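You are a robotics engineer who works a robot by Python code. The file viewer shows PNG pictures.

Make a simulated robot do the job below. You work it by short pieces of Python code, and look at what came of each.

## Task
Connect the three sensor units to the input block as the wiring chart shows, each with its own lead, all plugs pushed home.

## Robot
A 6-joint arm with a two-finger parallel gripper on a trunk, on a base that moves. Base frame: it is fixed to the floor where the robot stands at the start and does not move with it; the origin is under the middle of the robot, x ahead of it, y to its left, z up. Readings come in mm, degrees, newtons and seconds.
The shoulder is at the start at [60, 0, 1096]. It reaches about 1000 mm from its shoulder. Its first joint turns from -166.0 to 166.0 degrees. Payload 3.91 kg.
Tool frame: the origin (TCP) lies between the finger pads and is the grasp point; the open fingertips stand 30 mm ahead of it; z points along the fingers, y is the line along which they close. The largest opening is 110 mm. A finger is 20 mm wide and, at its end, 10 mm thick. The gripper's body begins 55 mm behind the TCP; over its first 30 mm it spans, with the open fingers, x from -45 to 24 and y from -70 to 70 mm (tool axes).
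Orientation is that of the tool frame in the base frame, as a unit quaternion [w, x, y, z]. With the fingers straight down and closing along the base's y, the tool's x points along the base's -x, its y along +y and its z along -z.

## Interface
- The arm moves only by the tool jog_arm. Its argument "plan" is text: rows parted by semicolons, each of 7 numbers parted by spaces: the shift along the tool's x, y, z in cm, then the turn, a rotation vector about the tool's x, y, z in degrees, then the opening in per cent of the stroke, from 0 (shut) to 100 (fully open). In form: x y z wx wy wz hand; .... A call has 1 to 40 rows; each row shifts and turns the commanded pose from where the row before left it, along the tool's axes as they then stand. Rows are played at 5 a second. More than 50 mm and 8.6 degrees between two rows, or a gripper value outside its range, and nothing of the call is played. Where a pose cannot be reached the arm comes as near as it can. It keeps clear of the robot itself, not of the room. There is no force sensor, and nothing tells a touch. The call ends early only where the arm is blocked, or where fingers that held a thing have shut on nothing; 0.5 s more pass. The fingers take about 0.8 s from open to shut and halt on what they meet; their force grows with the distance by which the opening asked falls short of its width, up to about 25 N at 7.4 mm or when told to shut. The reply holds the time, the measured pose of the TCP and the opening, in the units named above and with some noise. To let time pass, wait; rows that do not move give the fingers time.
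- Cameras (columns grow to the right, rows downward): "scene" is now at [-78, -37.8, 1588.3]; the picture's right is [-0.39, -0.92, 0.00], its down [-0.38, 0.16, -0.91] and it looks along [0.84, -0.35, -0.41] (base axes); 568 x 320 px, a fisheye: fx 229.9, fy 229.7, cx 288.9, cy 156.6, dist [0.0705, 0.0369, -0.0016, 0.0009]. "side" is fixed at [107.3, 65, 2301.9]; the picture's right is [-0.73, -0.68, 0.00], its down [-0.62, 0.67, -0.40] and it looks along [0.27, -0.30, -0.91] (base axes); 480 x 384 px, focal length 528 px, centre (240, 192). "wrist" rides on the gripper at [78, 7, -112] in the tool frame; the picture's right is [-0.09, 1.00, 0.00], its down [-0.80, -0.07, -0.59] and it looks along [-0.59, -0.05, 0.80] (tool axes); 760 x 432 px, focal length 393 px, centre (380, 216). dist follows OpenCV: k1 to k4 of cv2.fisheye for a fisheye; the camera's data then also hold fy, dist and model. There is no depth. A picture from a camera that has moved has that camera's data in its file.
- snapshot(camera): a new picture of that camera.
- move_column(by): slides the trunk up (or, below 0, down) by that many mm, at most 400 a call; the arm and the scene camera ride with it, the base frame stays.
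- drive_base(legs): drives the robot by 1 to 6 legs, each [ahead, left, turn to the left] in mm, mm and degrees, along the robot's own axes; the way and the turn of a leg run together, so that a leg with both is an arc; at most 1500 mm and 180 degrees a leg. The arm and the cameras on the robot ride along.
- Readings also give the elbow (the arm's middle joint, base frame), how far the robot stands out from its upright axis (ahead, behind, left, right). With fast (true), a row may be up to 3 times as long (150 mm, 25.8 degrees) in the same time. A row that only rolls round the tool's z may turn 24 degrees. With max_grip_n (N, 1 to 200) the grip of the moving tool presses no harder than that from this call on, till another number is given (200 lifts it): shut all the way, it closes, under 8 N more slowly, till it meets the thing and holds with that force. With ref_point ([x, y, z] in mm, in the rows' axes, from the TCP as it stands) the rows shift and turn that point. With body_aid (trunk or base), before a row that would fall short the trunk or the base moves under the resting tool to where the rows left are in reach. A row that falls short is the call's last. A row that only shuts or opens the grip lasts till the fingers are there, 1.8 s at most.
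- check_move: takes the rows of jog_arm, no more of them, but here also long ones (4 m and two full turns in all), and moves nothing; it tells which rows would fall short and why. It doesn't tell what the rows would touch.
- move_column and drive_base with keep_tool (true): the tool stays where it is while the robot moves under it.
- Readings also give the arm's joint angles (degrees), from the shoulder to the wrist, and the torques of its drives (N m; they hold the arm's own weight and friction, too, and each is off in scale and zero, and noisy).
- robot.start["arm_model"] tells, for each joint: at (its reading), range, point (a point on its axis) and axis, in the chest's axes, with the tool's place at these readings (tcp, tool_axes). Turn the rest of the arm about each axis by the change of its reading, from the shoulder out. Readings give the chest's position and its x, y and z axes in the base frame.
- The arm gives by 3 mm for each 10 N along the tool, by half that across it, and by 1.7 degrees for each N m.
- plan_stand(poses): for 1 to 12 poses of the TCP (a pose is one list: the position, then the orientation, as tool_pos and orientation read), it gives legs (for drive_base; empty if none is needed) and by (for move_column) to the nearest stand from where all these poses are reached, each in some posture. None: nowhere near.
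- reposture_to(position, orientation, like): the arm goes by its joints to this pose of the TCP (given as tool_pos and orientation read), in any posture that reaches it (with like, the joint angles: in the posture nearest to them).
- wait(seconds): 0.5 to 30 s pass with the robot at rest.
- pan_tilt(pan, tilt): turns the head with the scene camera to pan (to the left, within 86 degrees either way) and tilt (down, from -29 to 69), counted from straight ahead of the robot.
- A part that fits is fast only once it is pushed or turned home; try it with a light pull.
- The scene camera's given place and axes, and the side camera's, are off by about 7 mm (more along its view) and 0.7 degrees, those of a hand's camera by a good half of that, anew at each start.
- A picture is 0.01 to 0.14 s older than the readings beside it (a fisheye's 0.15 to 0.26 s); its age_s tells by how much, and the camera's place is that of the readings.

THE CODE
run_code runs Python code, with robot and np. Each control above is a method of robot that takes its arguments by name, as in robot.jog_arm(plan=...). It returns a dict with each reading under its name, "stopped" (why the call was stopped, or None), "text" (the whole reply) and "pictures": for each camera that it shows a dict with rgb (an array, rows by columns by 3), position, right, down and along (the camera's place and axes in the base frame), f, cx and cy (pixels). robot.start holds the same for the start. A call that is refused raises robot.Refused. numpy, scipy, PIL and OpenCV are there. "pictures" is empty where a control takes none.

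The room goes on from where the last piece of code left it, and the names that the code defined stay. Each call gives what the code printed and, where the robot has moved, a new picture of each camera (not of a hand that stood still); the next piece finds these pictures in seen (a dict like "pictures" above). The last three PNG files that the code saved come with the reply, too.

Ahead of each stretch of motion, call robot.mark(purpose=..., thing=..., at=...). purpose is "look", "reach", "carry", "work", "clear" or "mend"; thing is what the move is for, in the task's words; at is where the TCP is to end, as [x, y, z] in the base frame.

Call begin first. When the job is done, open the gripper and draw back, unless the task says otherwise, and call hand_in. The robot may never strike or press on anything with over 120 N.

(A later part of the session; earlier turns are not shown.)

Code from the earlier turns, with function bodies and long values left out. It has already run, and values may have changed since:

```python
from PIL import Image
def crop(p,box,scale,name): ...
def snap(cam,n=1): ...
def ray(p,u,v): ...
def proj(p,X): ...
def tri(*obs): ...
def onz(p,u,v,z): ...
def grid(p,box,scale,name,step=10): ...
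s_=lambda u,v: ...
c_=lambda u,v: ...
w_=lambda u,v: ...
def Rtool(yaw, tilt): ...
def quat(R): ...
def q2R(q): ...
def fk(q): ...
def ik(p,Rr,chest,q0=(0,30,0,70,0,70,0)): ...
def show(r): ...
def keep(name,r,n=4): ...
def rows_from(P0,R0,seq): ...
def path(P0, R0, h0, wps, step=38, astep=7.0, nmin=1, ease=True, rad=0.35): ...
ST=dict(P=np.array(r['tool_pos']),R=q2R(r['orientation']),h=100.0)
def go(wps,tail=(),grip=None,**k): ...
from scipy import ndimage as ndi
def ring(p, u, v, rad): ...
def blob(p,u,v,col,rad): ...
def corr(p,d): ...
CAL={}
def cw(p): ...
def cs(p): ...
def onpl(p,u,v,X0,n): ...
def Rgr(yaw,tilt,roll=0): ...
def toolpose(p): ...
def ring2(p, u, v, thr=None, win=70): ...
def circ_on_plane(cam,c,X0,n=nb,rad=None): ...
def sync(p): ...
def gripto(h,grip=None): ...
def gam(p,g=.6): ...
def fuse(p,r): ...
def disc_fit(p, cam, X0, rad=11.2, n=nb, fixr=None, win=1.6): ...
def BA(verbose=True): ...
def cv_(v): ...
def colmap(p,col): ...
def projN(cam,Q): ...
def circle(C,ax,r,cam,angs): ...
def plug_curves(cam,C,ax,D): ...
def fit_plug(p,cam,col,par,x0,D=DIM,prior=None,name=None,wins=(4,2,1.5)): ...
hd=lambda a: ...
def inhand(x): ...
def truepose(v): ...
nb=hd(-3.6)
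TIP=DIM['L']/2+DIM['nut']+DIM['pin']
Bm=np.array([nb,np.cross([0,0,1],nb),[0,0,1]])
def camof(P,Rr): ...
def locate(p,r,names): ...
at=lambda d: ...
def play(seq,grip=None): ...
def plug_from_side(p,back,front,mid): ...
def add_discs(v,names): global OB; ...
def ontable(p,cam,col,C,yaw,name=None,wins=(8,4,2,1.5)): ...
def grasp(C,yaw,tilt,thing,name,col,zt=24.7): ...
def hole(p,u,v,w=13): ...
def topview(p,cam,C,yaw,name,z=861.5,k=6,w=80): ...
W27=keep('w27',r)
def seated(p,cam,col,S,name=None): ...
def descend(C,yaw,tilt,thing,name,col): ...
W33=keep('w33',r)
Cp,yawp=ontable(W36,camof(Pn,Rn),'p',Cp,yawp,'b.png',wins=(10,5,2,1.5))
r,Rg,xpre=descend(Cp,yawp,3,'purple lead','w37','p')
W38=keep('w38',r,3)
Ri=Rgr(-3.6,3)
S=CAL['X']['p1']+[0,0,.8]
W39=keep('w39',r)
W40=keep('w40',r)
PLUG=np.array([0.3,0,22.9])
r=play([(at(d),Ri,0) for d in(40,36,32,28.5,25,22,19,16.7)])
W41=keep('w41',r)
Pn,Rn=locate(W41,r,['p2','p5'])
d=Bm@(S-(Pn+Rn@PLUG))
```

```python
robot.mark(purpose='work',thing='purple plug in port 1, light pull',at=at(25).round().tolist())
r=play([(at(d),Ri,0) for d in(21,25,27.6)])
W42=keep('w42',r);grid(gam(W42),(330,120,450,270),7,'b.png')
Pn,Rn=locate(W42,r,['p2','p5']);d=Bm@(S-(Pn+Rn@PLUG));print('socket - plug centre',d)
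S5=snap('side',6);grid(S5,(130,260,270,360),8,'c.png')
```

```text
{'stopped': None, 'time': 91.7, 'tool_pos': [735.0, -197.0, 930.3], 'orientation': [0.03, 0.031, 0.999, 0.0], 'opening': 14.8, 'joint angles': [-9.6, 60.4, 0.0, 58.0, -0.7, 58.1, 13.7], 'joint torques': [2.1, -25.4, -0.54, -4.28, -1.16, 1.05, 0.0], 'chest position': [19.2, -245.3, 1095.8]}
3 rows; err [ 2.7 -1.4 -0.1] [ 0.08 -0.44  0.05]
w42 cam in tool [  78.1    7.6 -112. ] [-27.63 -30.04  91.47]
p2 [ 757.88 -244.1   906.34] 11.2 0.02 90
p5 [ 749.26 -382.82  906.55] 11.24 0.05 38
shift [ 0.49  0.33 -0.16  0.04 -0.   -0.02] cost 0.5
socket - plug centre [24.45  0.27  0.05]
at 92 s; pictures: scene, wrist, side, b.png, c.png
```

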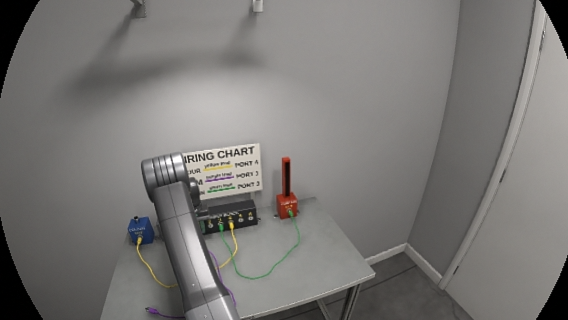

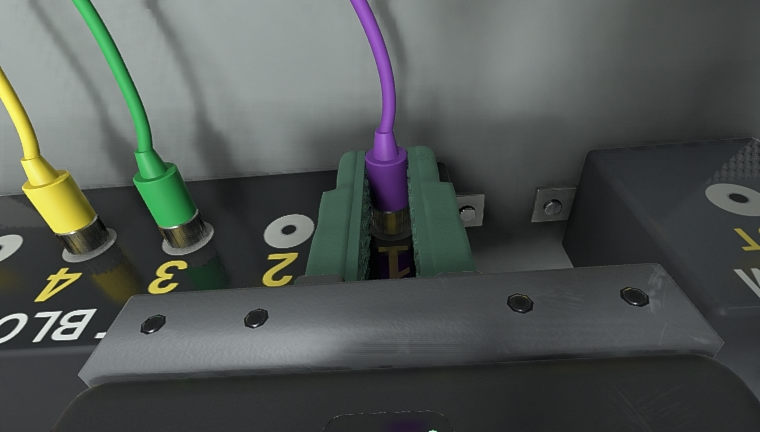

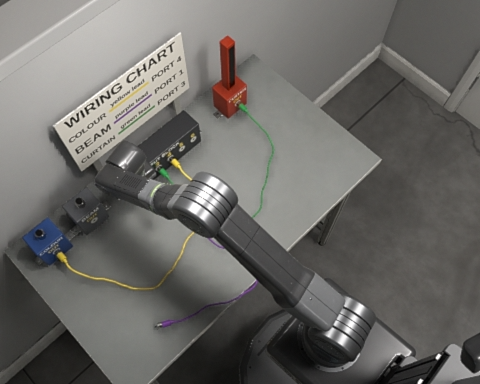

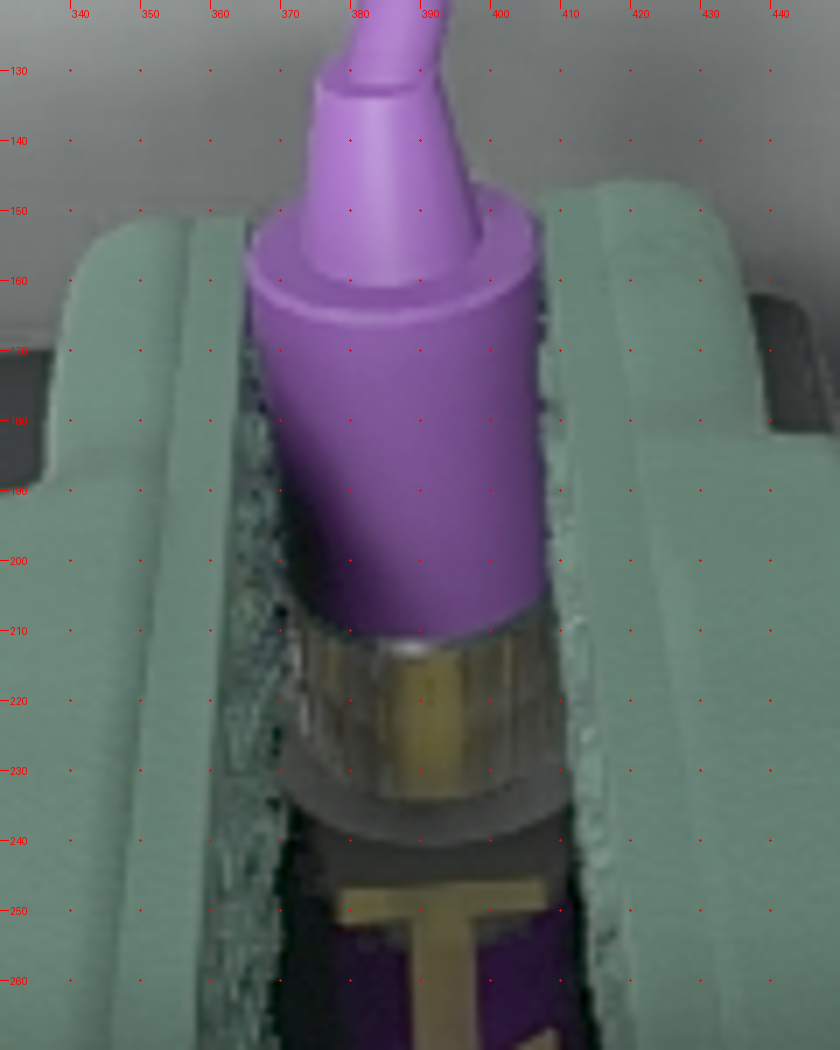

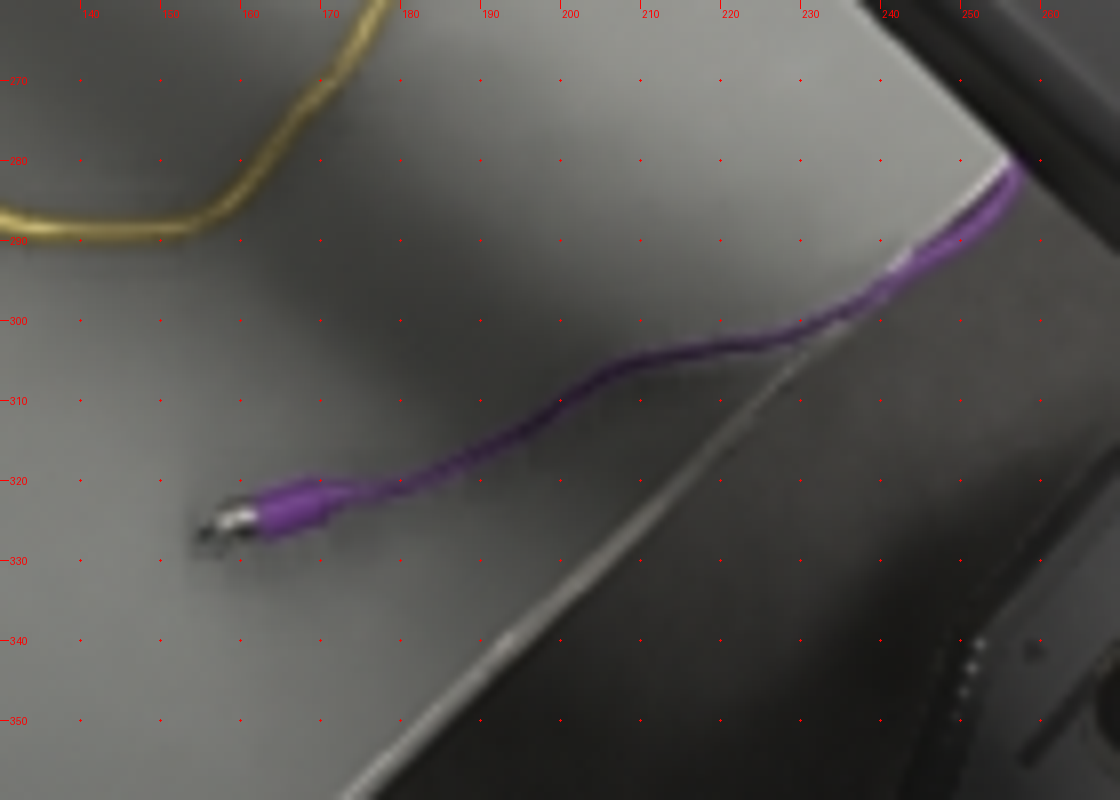

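```python
Cp,yawp=plug_from_side(S5,(173.5,321.5),(155,326.3),(166.2,323.5));print(Cp,yawp)
robot.mark(purpose='clear',thing='purple plug in port 1',at=(at(38)+[0,0,45]).round().tolist())
r=gripto(24)
Rg=Rgr(yawp,3);Ph=Cp-Rg[:,2]*(22.5+35)
robot.mark(purpose='reach',thing='purple lead, other plug',at=Ph.round().tolist())
r=go([(at(38)+[0,0,45],Ri,24),(Ph+[22,-15,45],Rgr(yawp-5,3),26),(Ph,Rg,26)])
W43=keep('w43',r);Pn,Rn=fuse(W43,r)
Cp,yawp=ontable(W43,camof(Pn,Rn),'p',Cp,yawp,'b.png',wins=(10,5,2,1.5))
```

```text
[423.32   9.17 867.2 ] 56.972448739147126
{'stopped': None, 'time': 92.8, 'tool_pos': [731.6, -199.4, 930.8], 'orientation': [0.026, 0.034, 0.999, 0.0], 'opening': 26.0, 'joint angles': [-9.6, 60.3, 0.0, 58.3, -0.7, 58.3, 14.0], 'joint torques': [0.61, -26.4, -0.64, -6.64, -0.88, -0.26, -0.17], 'chest position': [16.5, -245.1, 1095.6]}
{'stopped': None, 'time': 96.4, 'tool_pos': [421.7, 7.8, 923.3], 'orientation': [0.025, -0.474, 0.88, 0.009], 'opening': 29.2, 'joint angles': [-44.3, 41.2, 0.0, 103.7, 0.5, 32.0, -12.4], 'joint torques': [0.51, -18.2, -0.63, -3.64, -0.49, -0.05, -0.16], 'chest position': [16.6, -242.9, 1095.8]}
14 rows; err [ 0.   1.2 -1.3] [-0.24 -0.38 -0.37]
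w43 cam in tool [  77.9    5.9 -110. ] [-27.62 -30.08  91.56]
fit [423.25   9.72  59.85 866.87] sd [0.1  0.13 0.28 0.28] rms 0.61 60
at 96 s; pictures: scene, wrist, side, b.png
```

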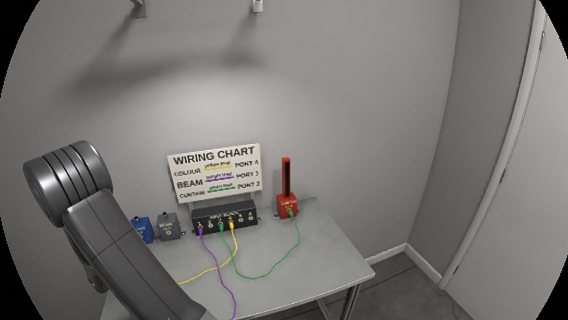

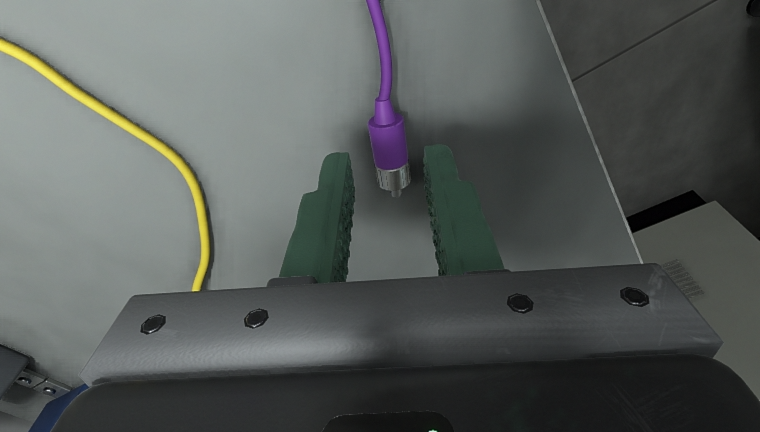

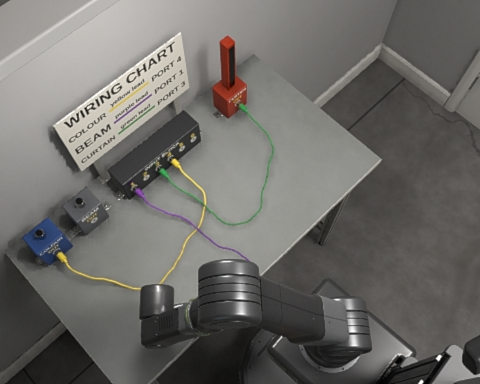

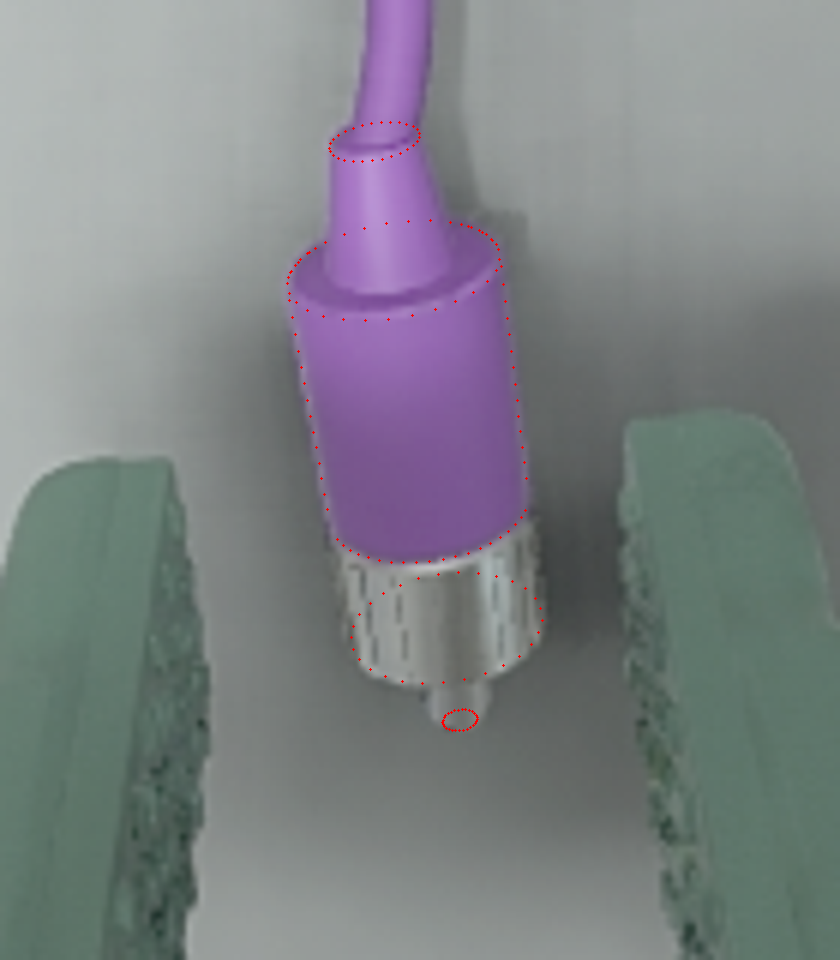

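```python
ST['P'],ST['R']=Pn,Rn
r,Rg,xpre=descend(Cp,yawp,3,'purple lead, other plug','w44','p')
assert abs(xpre[0])<3 and abs(xpre[1])<3.5 and xpre[2]<24.5
r=gripto(0);W45=keep('w45',r,3);grid(gam(W45),(330,110,450,280),6,'g.png')
assert 13.5<r['opening']<17
PLUG=np.array([xpre[0],0,xpre[2]]);Ri=Rgr(-3.6,3);S=CAL['X']['beam'].copy()
robot.mark(purpose='carry',thing='purple plug to BEAM unit',at=at(TIP+11).round().tolist())
r=go([(ST['P']+[6,2,48],Rgr(yawp-5,3),0),((560,-25,970),Rgr(20,3),0),((695,-48,934),Ri,0),(at(TIP+11),Ri,0)],step=26,astep=6)
W46=keep('w46',r);grid(gam(W46),(330,110,450,280),6,'b.png')
Pn,Rn=locate(W46,r,['beam']);print('socket - plug centre',Bm@(S-(Pn+Rn@PLUG)))
```

```text
{'stopped': None, 'time': 97.8, 'tool_pos': [423.1, 7.4, 890.7], 'orientation': [0.022, -0.499, 0.866, 0.014], 'opening': 29.2, 'joint angles': [-43.8, 45.7, 0.0, 103.5, 2.2, 27.9, -17.6], 'joint torques': [0.47, -18.59, -0.61, -3.06, -0.41, -0.17, -0.09], 'chest position': [16.6, -242.9, 1095.8]}
5 rows; err [ 0.4 -1.3  1.7] [0.05 0.12 0.05]
w44 cam in tool [  78.6    6.2 -111.2] [-27.61 -30.23  91.69]
fit [-1.74  0.77 24.12  2.93  0.01] sd [0.16 0.03 0.25 0.3  0.26] rms 0.8 60
[423.29   6.88 890.56]
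{'stopped': None, 'time': 98.8, 'tool_pos': [423.5, 7.4, 891.1], 'orientation': [0.021, -0.502, 0.864, 0.015], 'opening': 14.9, 'joint angles': [-43.8, 45.7, 0.0, 103.4, 2.2, 28.1, -18.1], 'joint torques': [0.08, -18.63, -0.5, -3.29, -0.4, -0.07, -0.11], 'chest position': [16.6, -242.9, 1095.8]}
w45 cam in tool [  78.5    6.1 -110.9] [-27.59 -30.17  91.56]
{'stopped': None, 'time': 102.5, 'tool_pos': [721.8, -51.7, 934.6], 'orientation': [0.026, 0.03, 0.999, 0.001], 'opening': 14.9, 'joint angles': [-22.1, 62.1, 0.0, 53.8, -1.2, 61.1, 26.2], 'joint torques': [0.11, -27.28, -0.71, -7.06, -0.91, -0.02, -0.14], 'chest position': [18.5, -244.8, 1095.9]}
16 rows; err [-1.1 -1.5  2.9] [0.21 0.01 0.17]
w46 cam in tool [  76.8    6.  -109.6] [-27.72 -30.16  91.35]
beam [768.56 -53.78 909.18] 11.09 0.07 85
shift [-0.66  0.76 -0.72  0.    0.01  0.01] cost 1.2
socket - plug centre [43.86  1.02 -1.3 ]
at 102 s; pictures: scene, wrist, side, g.png, b.png
```

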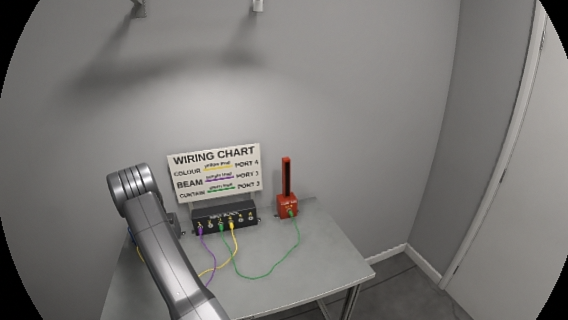

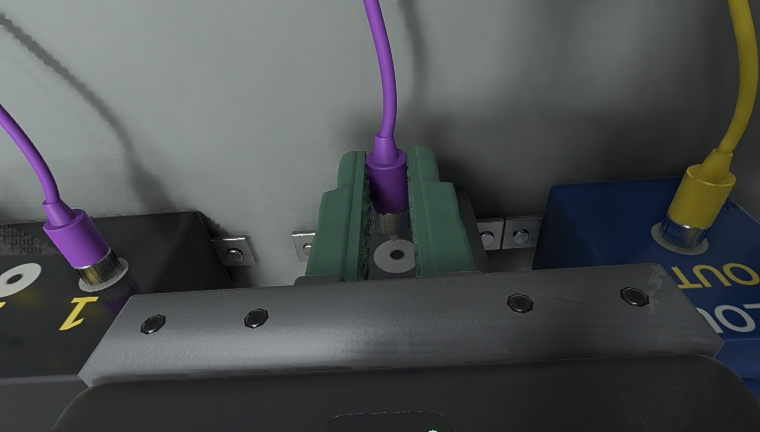

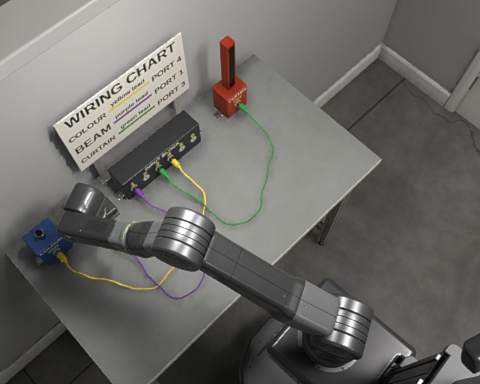

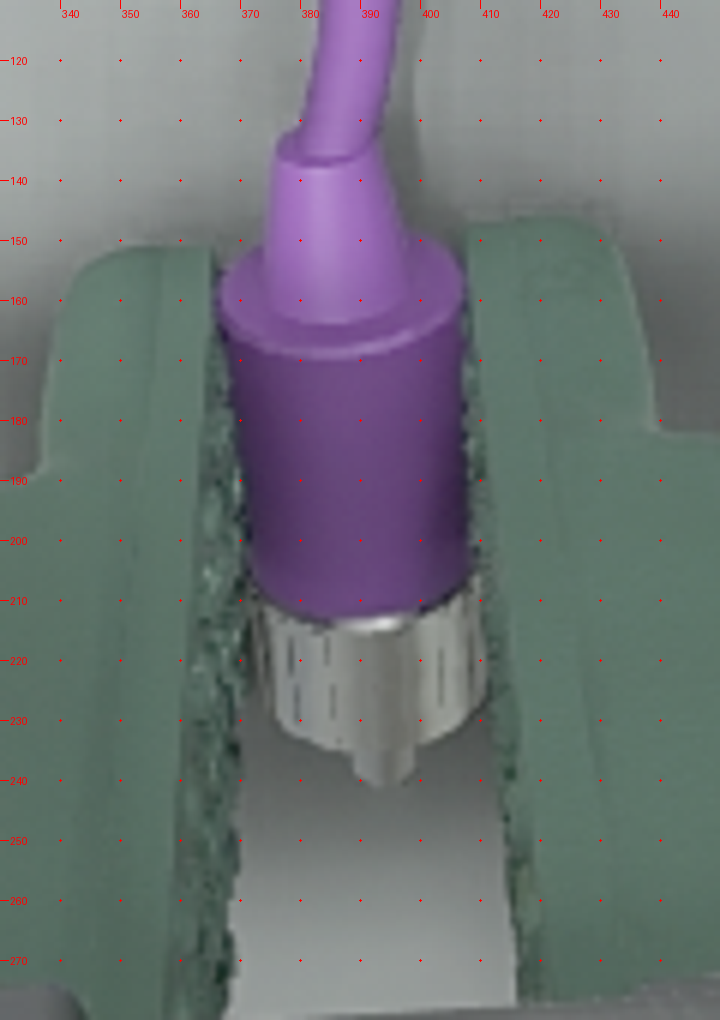

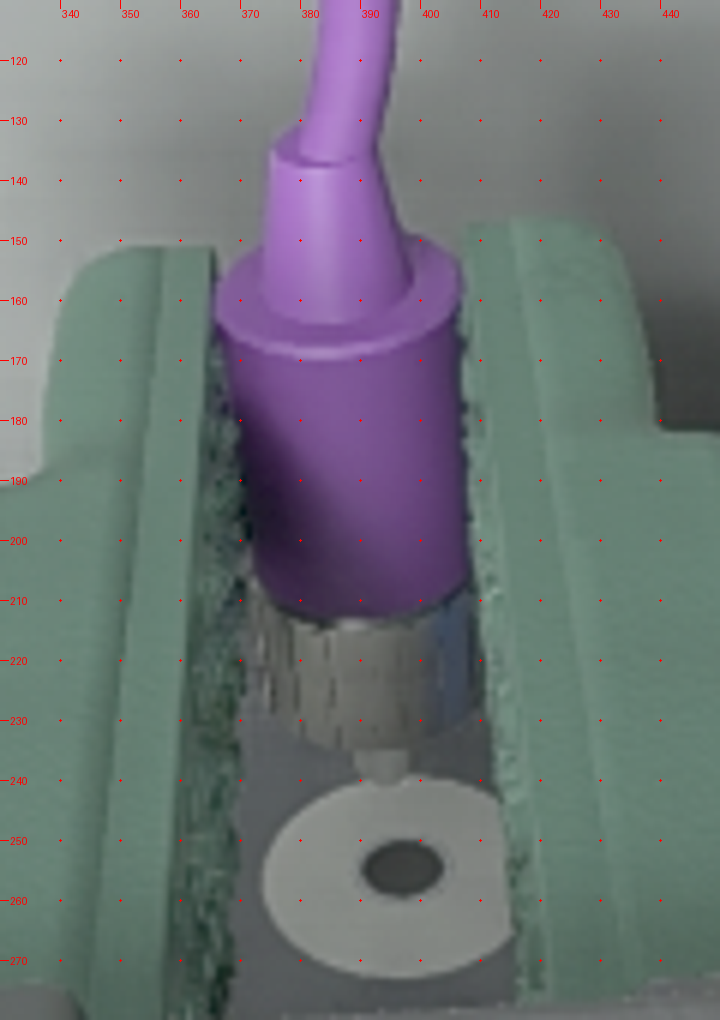

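```python
def ring_in_tool(p,u,v,tilt):
    g=p['rgb'].astype(float).min(2);TC=CAL['TC'];Rr=Rgr(-3.6,tilt);cam=camof(np.zeros(3),Rr);pts=[]
    X=onpl(cam,u,v,nb*44,nb)
    for a in np.radians(np.linspace(55,305,70)):
        if 245<np.degrees(a)<292: continue
        t=np.arange(8.5,13.5,0.03);Q=X+np.outer(t,Bm[1]*np.cos(a)+Bm[2]*np.sin(a));uv=projN(cam,Q)
        val=ndi.map_coordinates(g,[uv[:,1]-.5,uv[:,0]-.5],order=1);i=ndi.gaussian_filter1d(val,9,order=1).argmin();pts.append(uv[i])
    Xc,rad,err=circ_on_plane(cam,np.repeat(np.array(pts),3,0),X);Xs=cam['position']+(Xc-cam['position'])*11.12/rad
    return Bm@Xs,round(err,3)
for nm,p,uv,t,PL in[('p1',W40,(392.7,254),3,[0.3,0,22.9]),('beam',W46,(397,254.7),3,PLUG),('curt',W33,(396.4,248),6,[1.94,0,22.0]),('p3',W27,(390.7,251.7),3,[-.43,0,22.47])]:
    a,e=ring_in_tool(p,*uv,t);print(nm,a,e,a-Bm@(Rgr(-3.6,t)@np.array(PL)))
```

```text
p1 [ 43.42  -0.95 -22.6 ] 0.053 [42.52 -0.95  0.29]
beam [ 46.25   0.84 -24.69] 0.042 [43.25  0.84 -0.7 ]
curt [ 40.8    0.88 -20.81] 0.053 [40.43  0.88  1.27]
p3 [ 38.22  -1.67 -18.94] 0.093 [36.61 -1.67  3.48]
at 102 s; pictures: none, as the robot has not moved
```

```python
ST['P'],ST['R']=Pn,Rn;S=Pn+Rn@PLUG+Bm.T@np.array([43.4,0.9,-0.7])
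robot.mark(purpose='work',thing='purple plug into BEAM unit',at=at(24).round().tolist())
r=play([(at(d),Ri,0) for d in(40,36,32,28.5,25,22,19,16.3)])
W47=keep('w47',r);grid(gam(W47),(330,120,450,270),7,'b.png')
Pn,Rn=fuse(W47,r);d=Bm@(S-(Pn+Rn@PLUG));print('socket - plug centre',d)
```

```text
{'stopped': None, 'time': 104.2, 'tool_pos': [743.0, -52.2, 933.7], 'orientation': [0.016, 0.034, 0.999, -0.005], 'opening': 14.9, 'joint angles': [-21.5, 65.8, 0.0, 46.4, -1.3, 66.5, 26.1], 'joint torques': [3.57, -28.64, -0.2, -13.16, -2.5, -4.11, -0.13], 'chest position': [15.1, -243.2, 1095.0]}
8 rows; err [-5.9 -0.3  1.4] [-0.43  1.18 -0.31]
w47 cam in tool [  79.1    8.1 -109.8] [-27.62 -30.02  91.49]
socket - plug centre [23.32  0.07 -0.39]
at 104 s; pictures: scene, wrist, side, b.png
```

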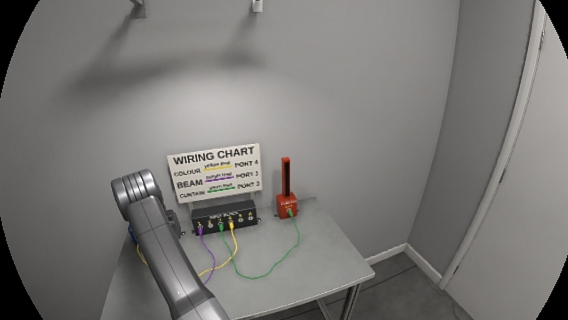

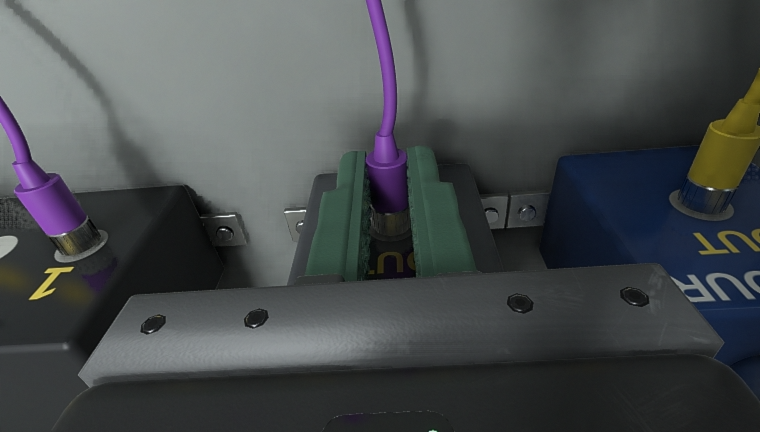

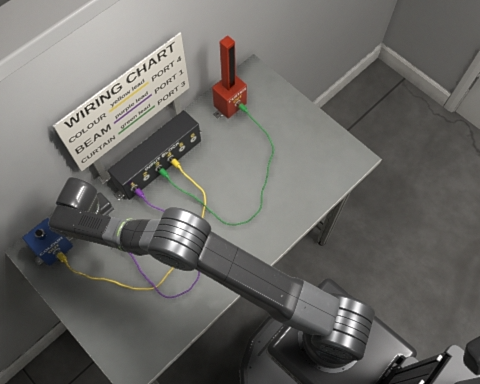

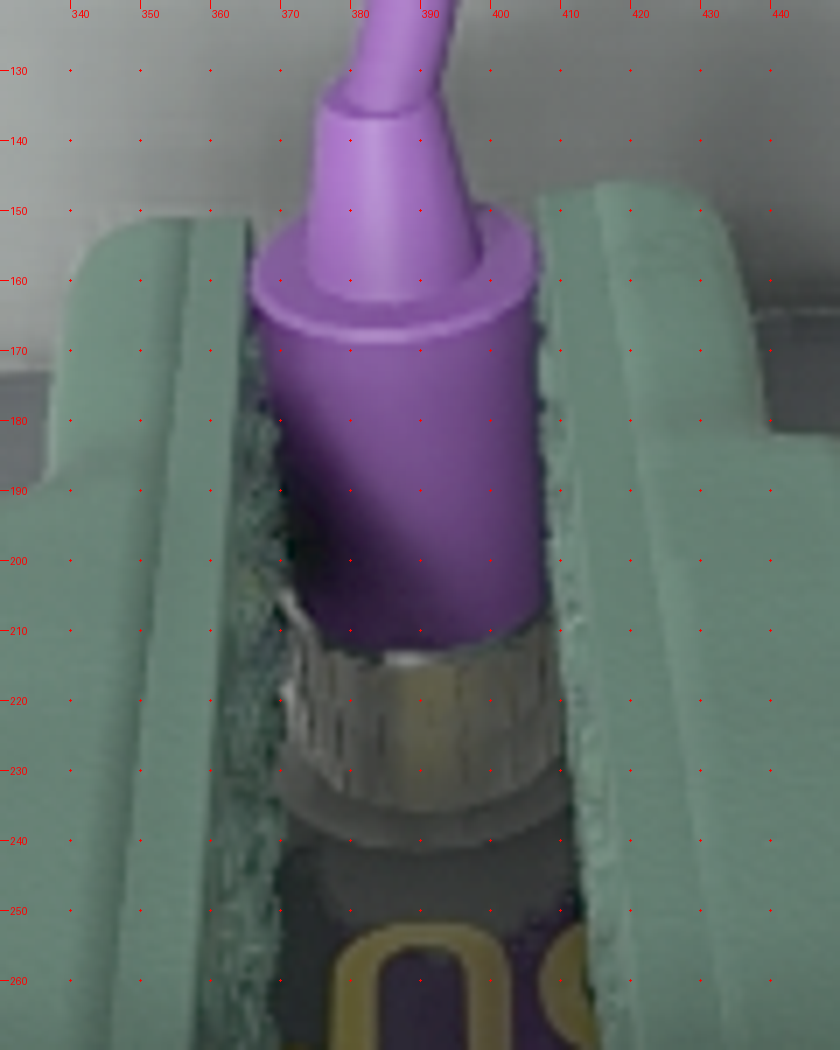

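```python
robot.mark(purpose='work',thing='purple plug in BEAM unit, light pull',at=at(24).round().tolist())
r=play([(at(d),Ri,0) for d in(20.5,24.2,26.6)])
W48=keep('w48',r);grid(gam(W48),(330,120,450,270),7,'b.png')
Pn,Rn=fuse(W48,r);d=Bm@(S-(Pn+Rn@PLUG));print('socket - plug centre',d)
```

```text
{'stopped': None, 'time': 105.0, 'tool_pos': [742.1, -51.5, 932.0], 'orientation': [0.025, 0.033, 0.999, -0.003], 'opening': 14.9, 'joint angles': [-21.7, 64.7, 0.0, 48.6, -1.7, 64.1, 26.4], 'joint torques': [-0.99, -26.33, -0.43, -5.76, -0.25, 0.58, -0.1], 'chest position': [17.8, -244.2, 1095.2]}
3 rows; err [ 3.5 -0.2 -0.3] [-0.24  0.14 -0.19]
w48 cam in tool [  76.2    5.5 -111.4] [-27.62 -30.23  91.49]
socket - plug centre [22.27  0.79  0.3 ]
at 105 s; pictures: scene, wrist, side, b.png
```

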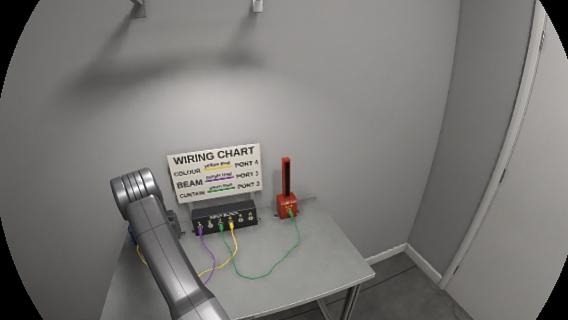

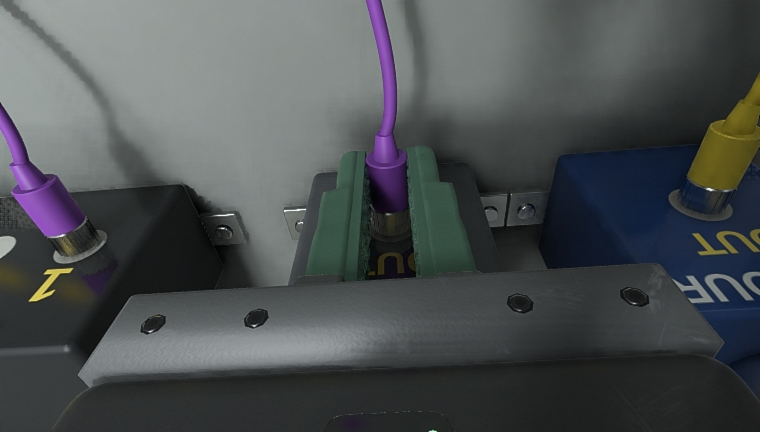

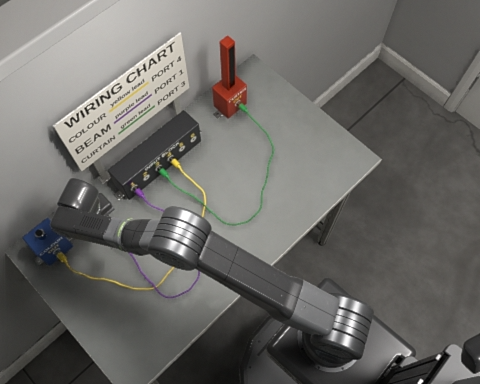

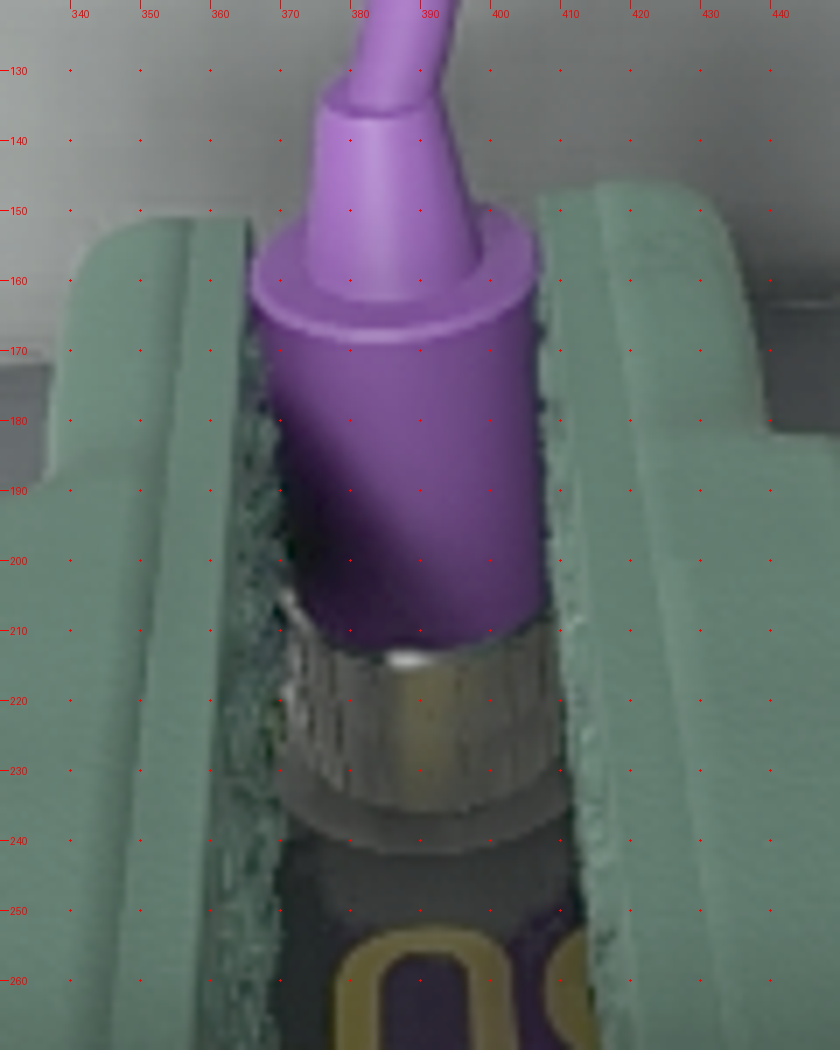

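```python
robot.mark(purpose='clear',thing='purple plug in BEAM unit',at=[520,-220,1180])
r=gripto(26)
r=go([(at(38)+[0,0,50],Ri,30),((520,-220,1180),Rgr(-3.6,10),100)])
W49=keep('w49',r);Image.fromarray(W49['rgb'][::-1,::-1]).resize((1520,864),Image.BICUBIC).save('a.png')
S6=snap('side',6);crop(S6,(0,20,320,320),4,'b.png')
```

```text
{'stopped': None, 'time': 106.1, 'tool_pos': [738.6, -51.3, 932.5], 'orientation': [0.024, 0.033, 0.999, -0.002], 'opening': 29.3, 'joint angles': [-21.8, 64.4, 0.0, 49.3, -1.5, 63.8, 26.4], 'joint torques': [0.5, -27.5, -0.41, -7.52, -0.84, 0.0, -0.09], 'chest position': [18.1, -243.5, 1095.7]}
{'stopped': None, 'time': 109.6, 'tool_pos': [525.5, -218.8, 1178.5], 'orientation': [0.087, 0.032, 0.996, -0.002], 'opening': 110.1, 'joint angles': [-12.8, 16.5, 0.0, 89.1, -3.1, 65.0, 17.7], 'joint torques': [0.12, -12.4, -0.53, -8.17, -1.05, -0.22, -0.07], 'chest position': [16.8, -244.6, 1096.9]}
12 rows; err [ 5.5  1.2 -1.5] [ 0.09  0.01 -0.07]
w49 cam in tool [  79.2    7.6 -111.6] [-27.45 -30.13  91.35]
at 110 s; pictures: scene, wrist, side, a.png, b.png
```

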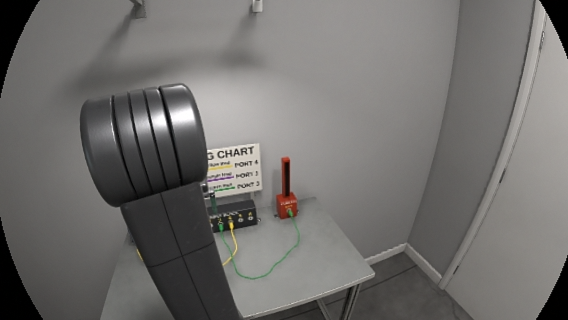

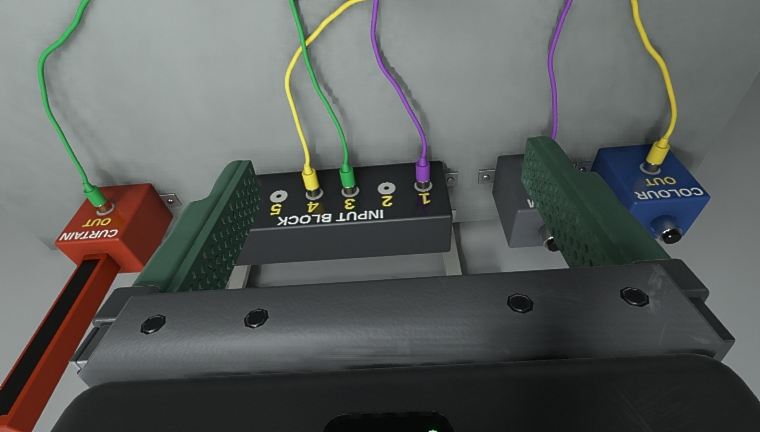

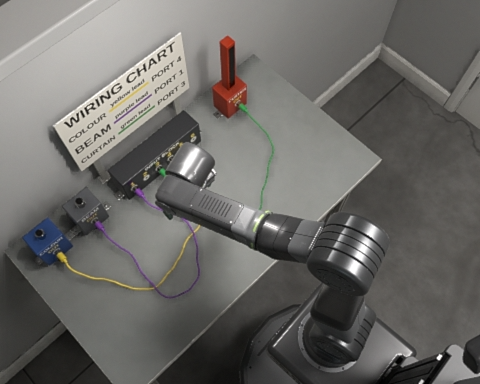

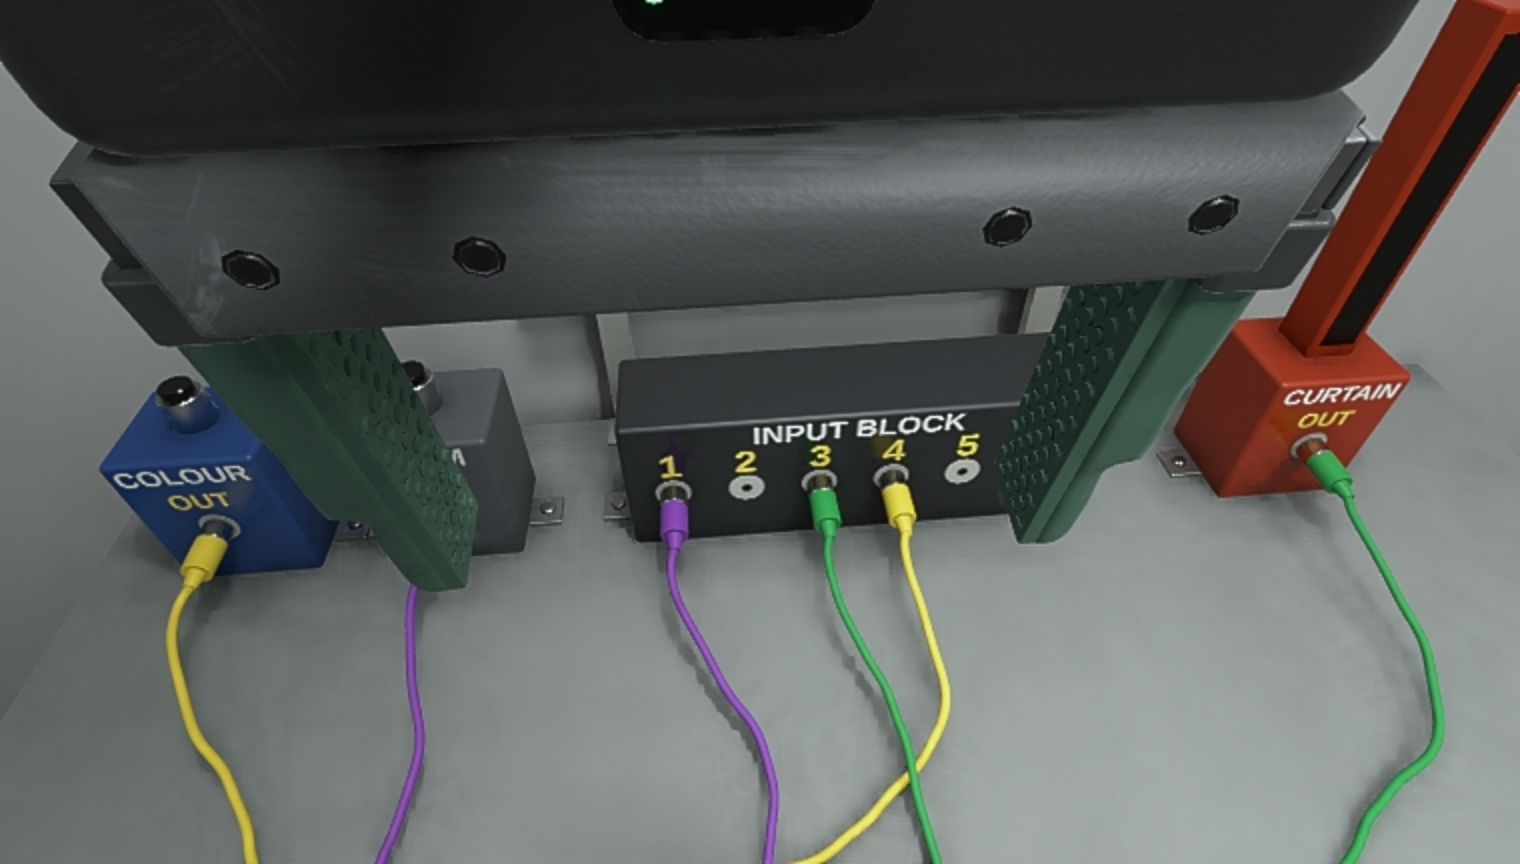

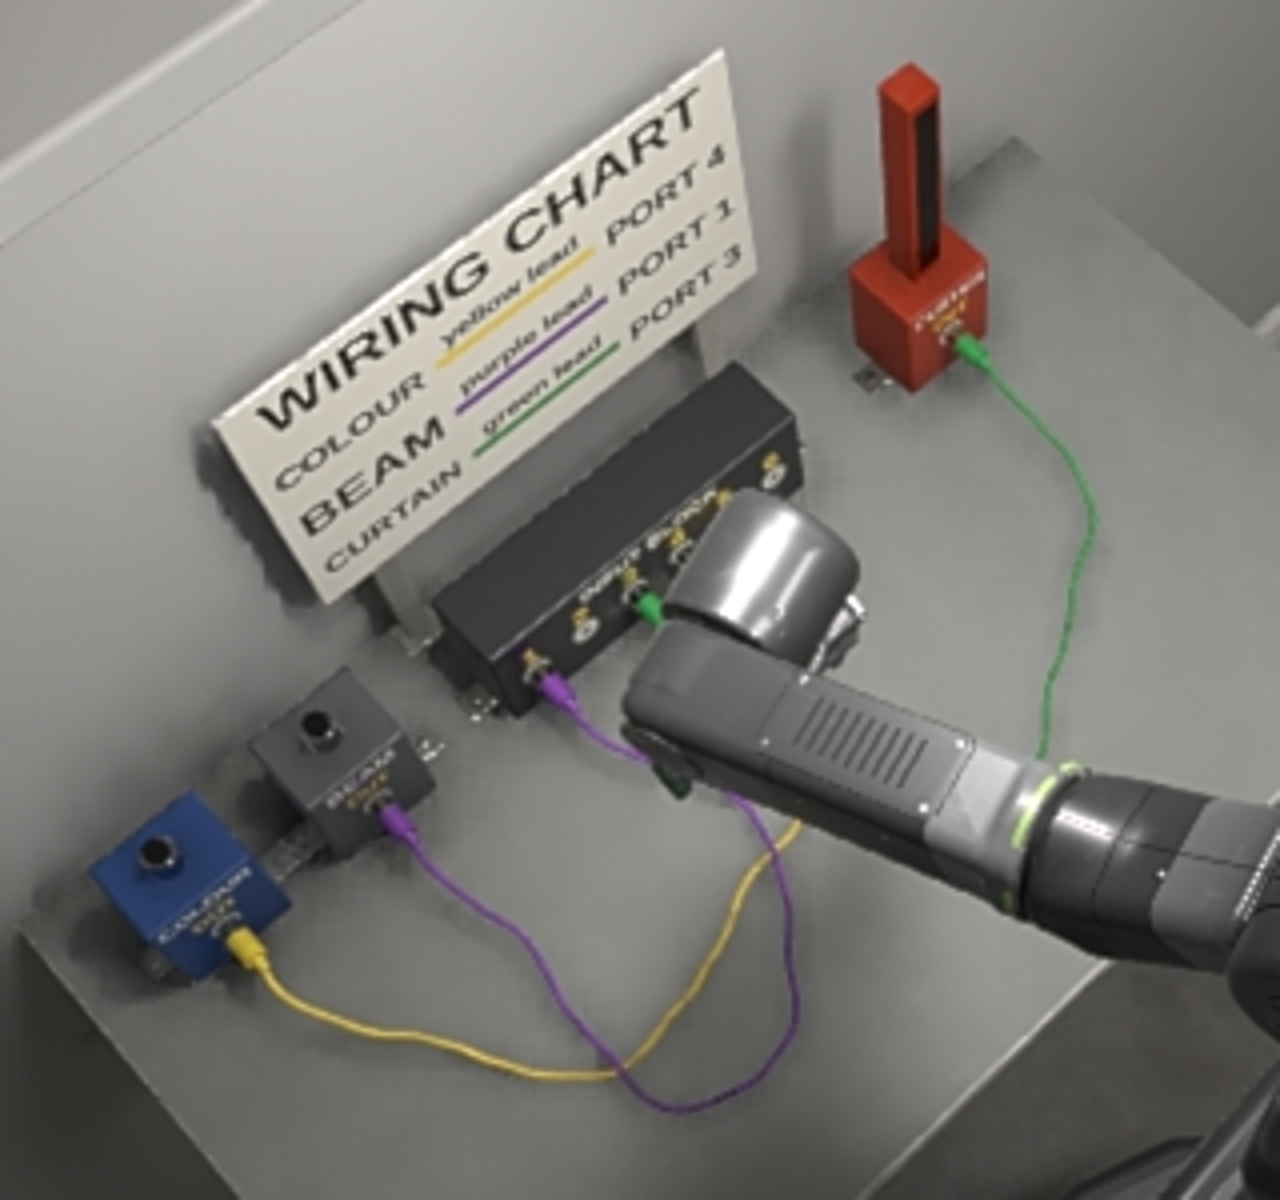

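Request:
hand_in()

```text
Handed in.
```

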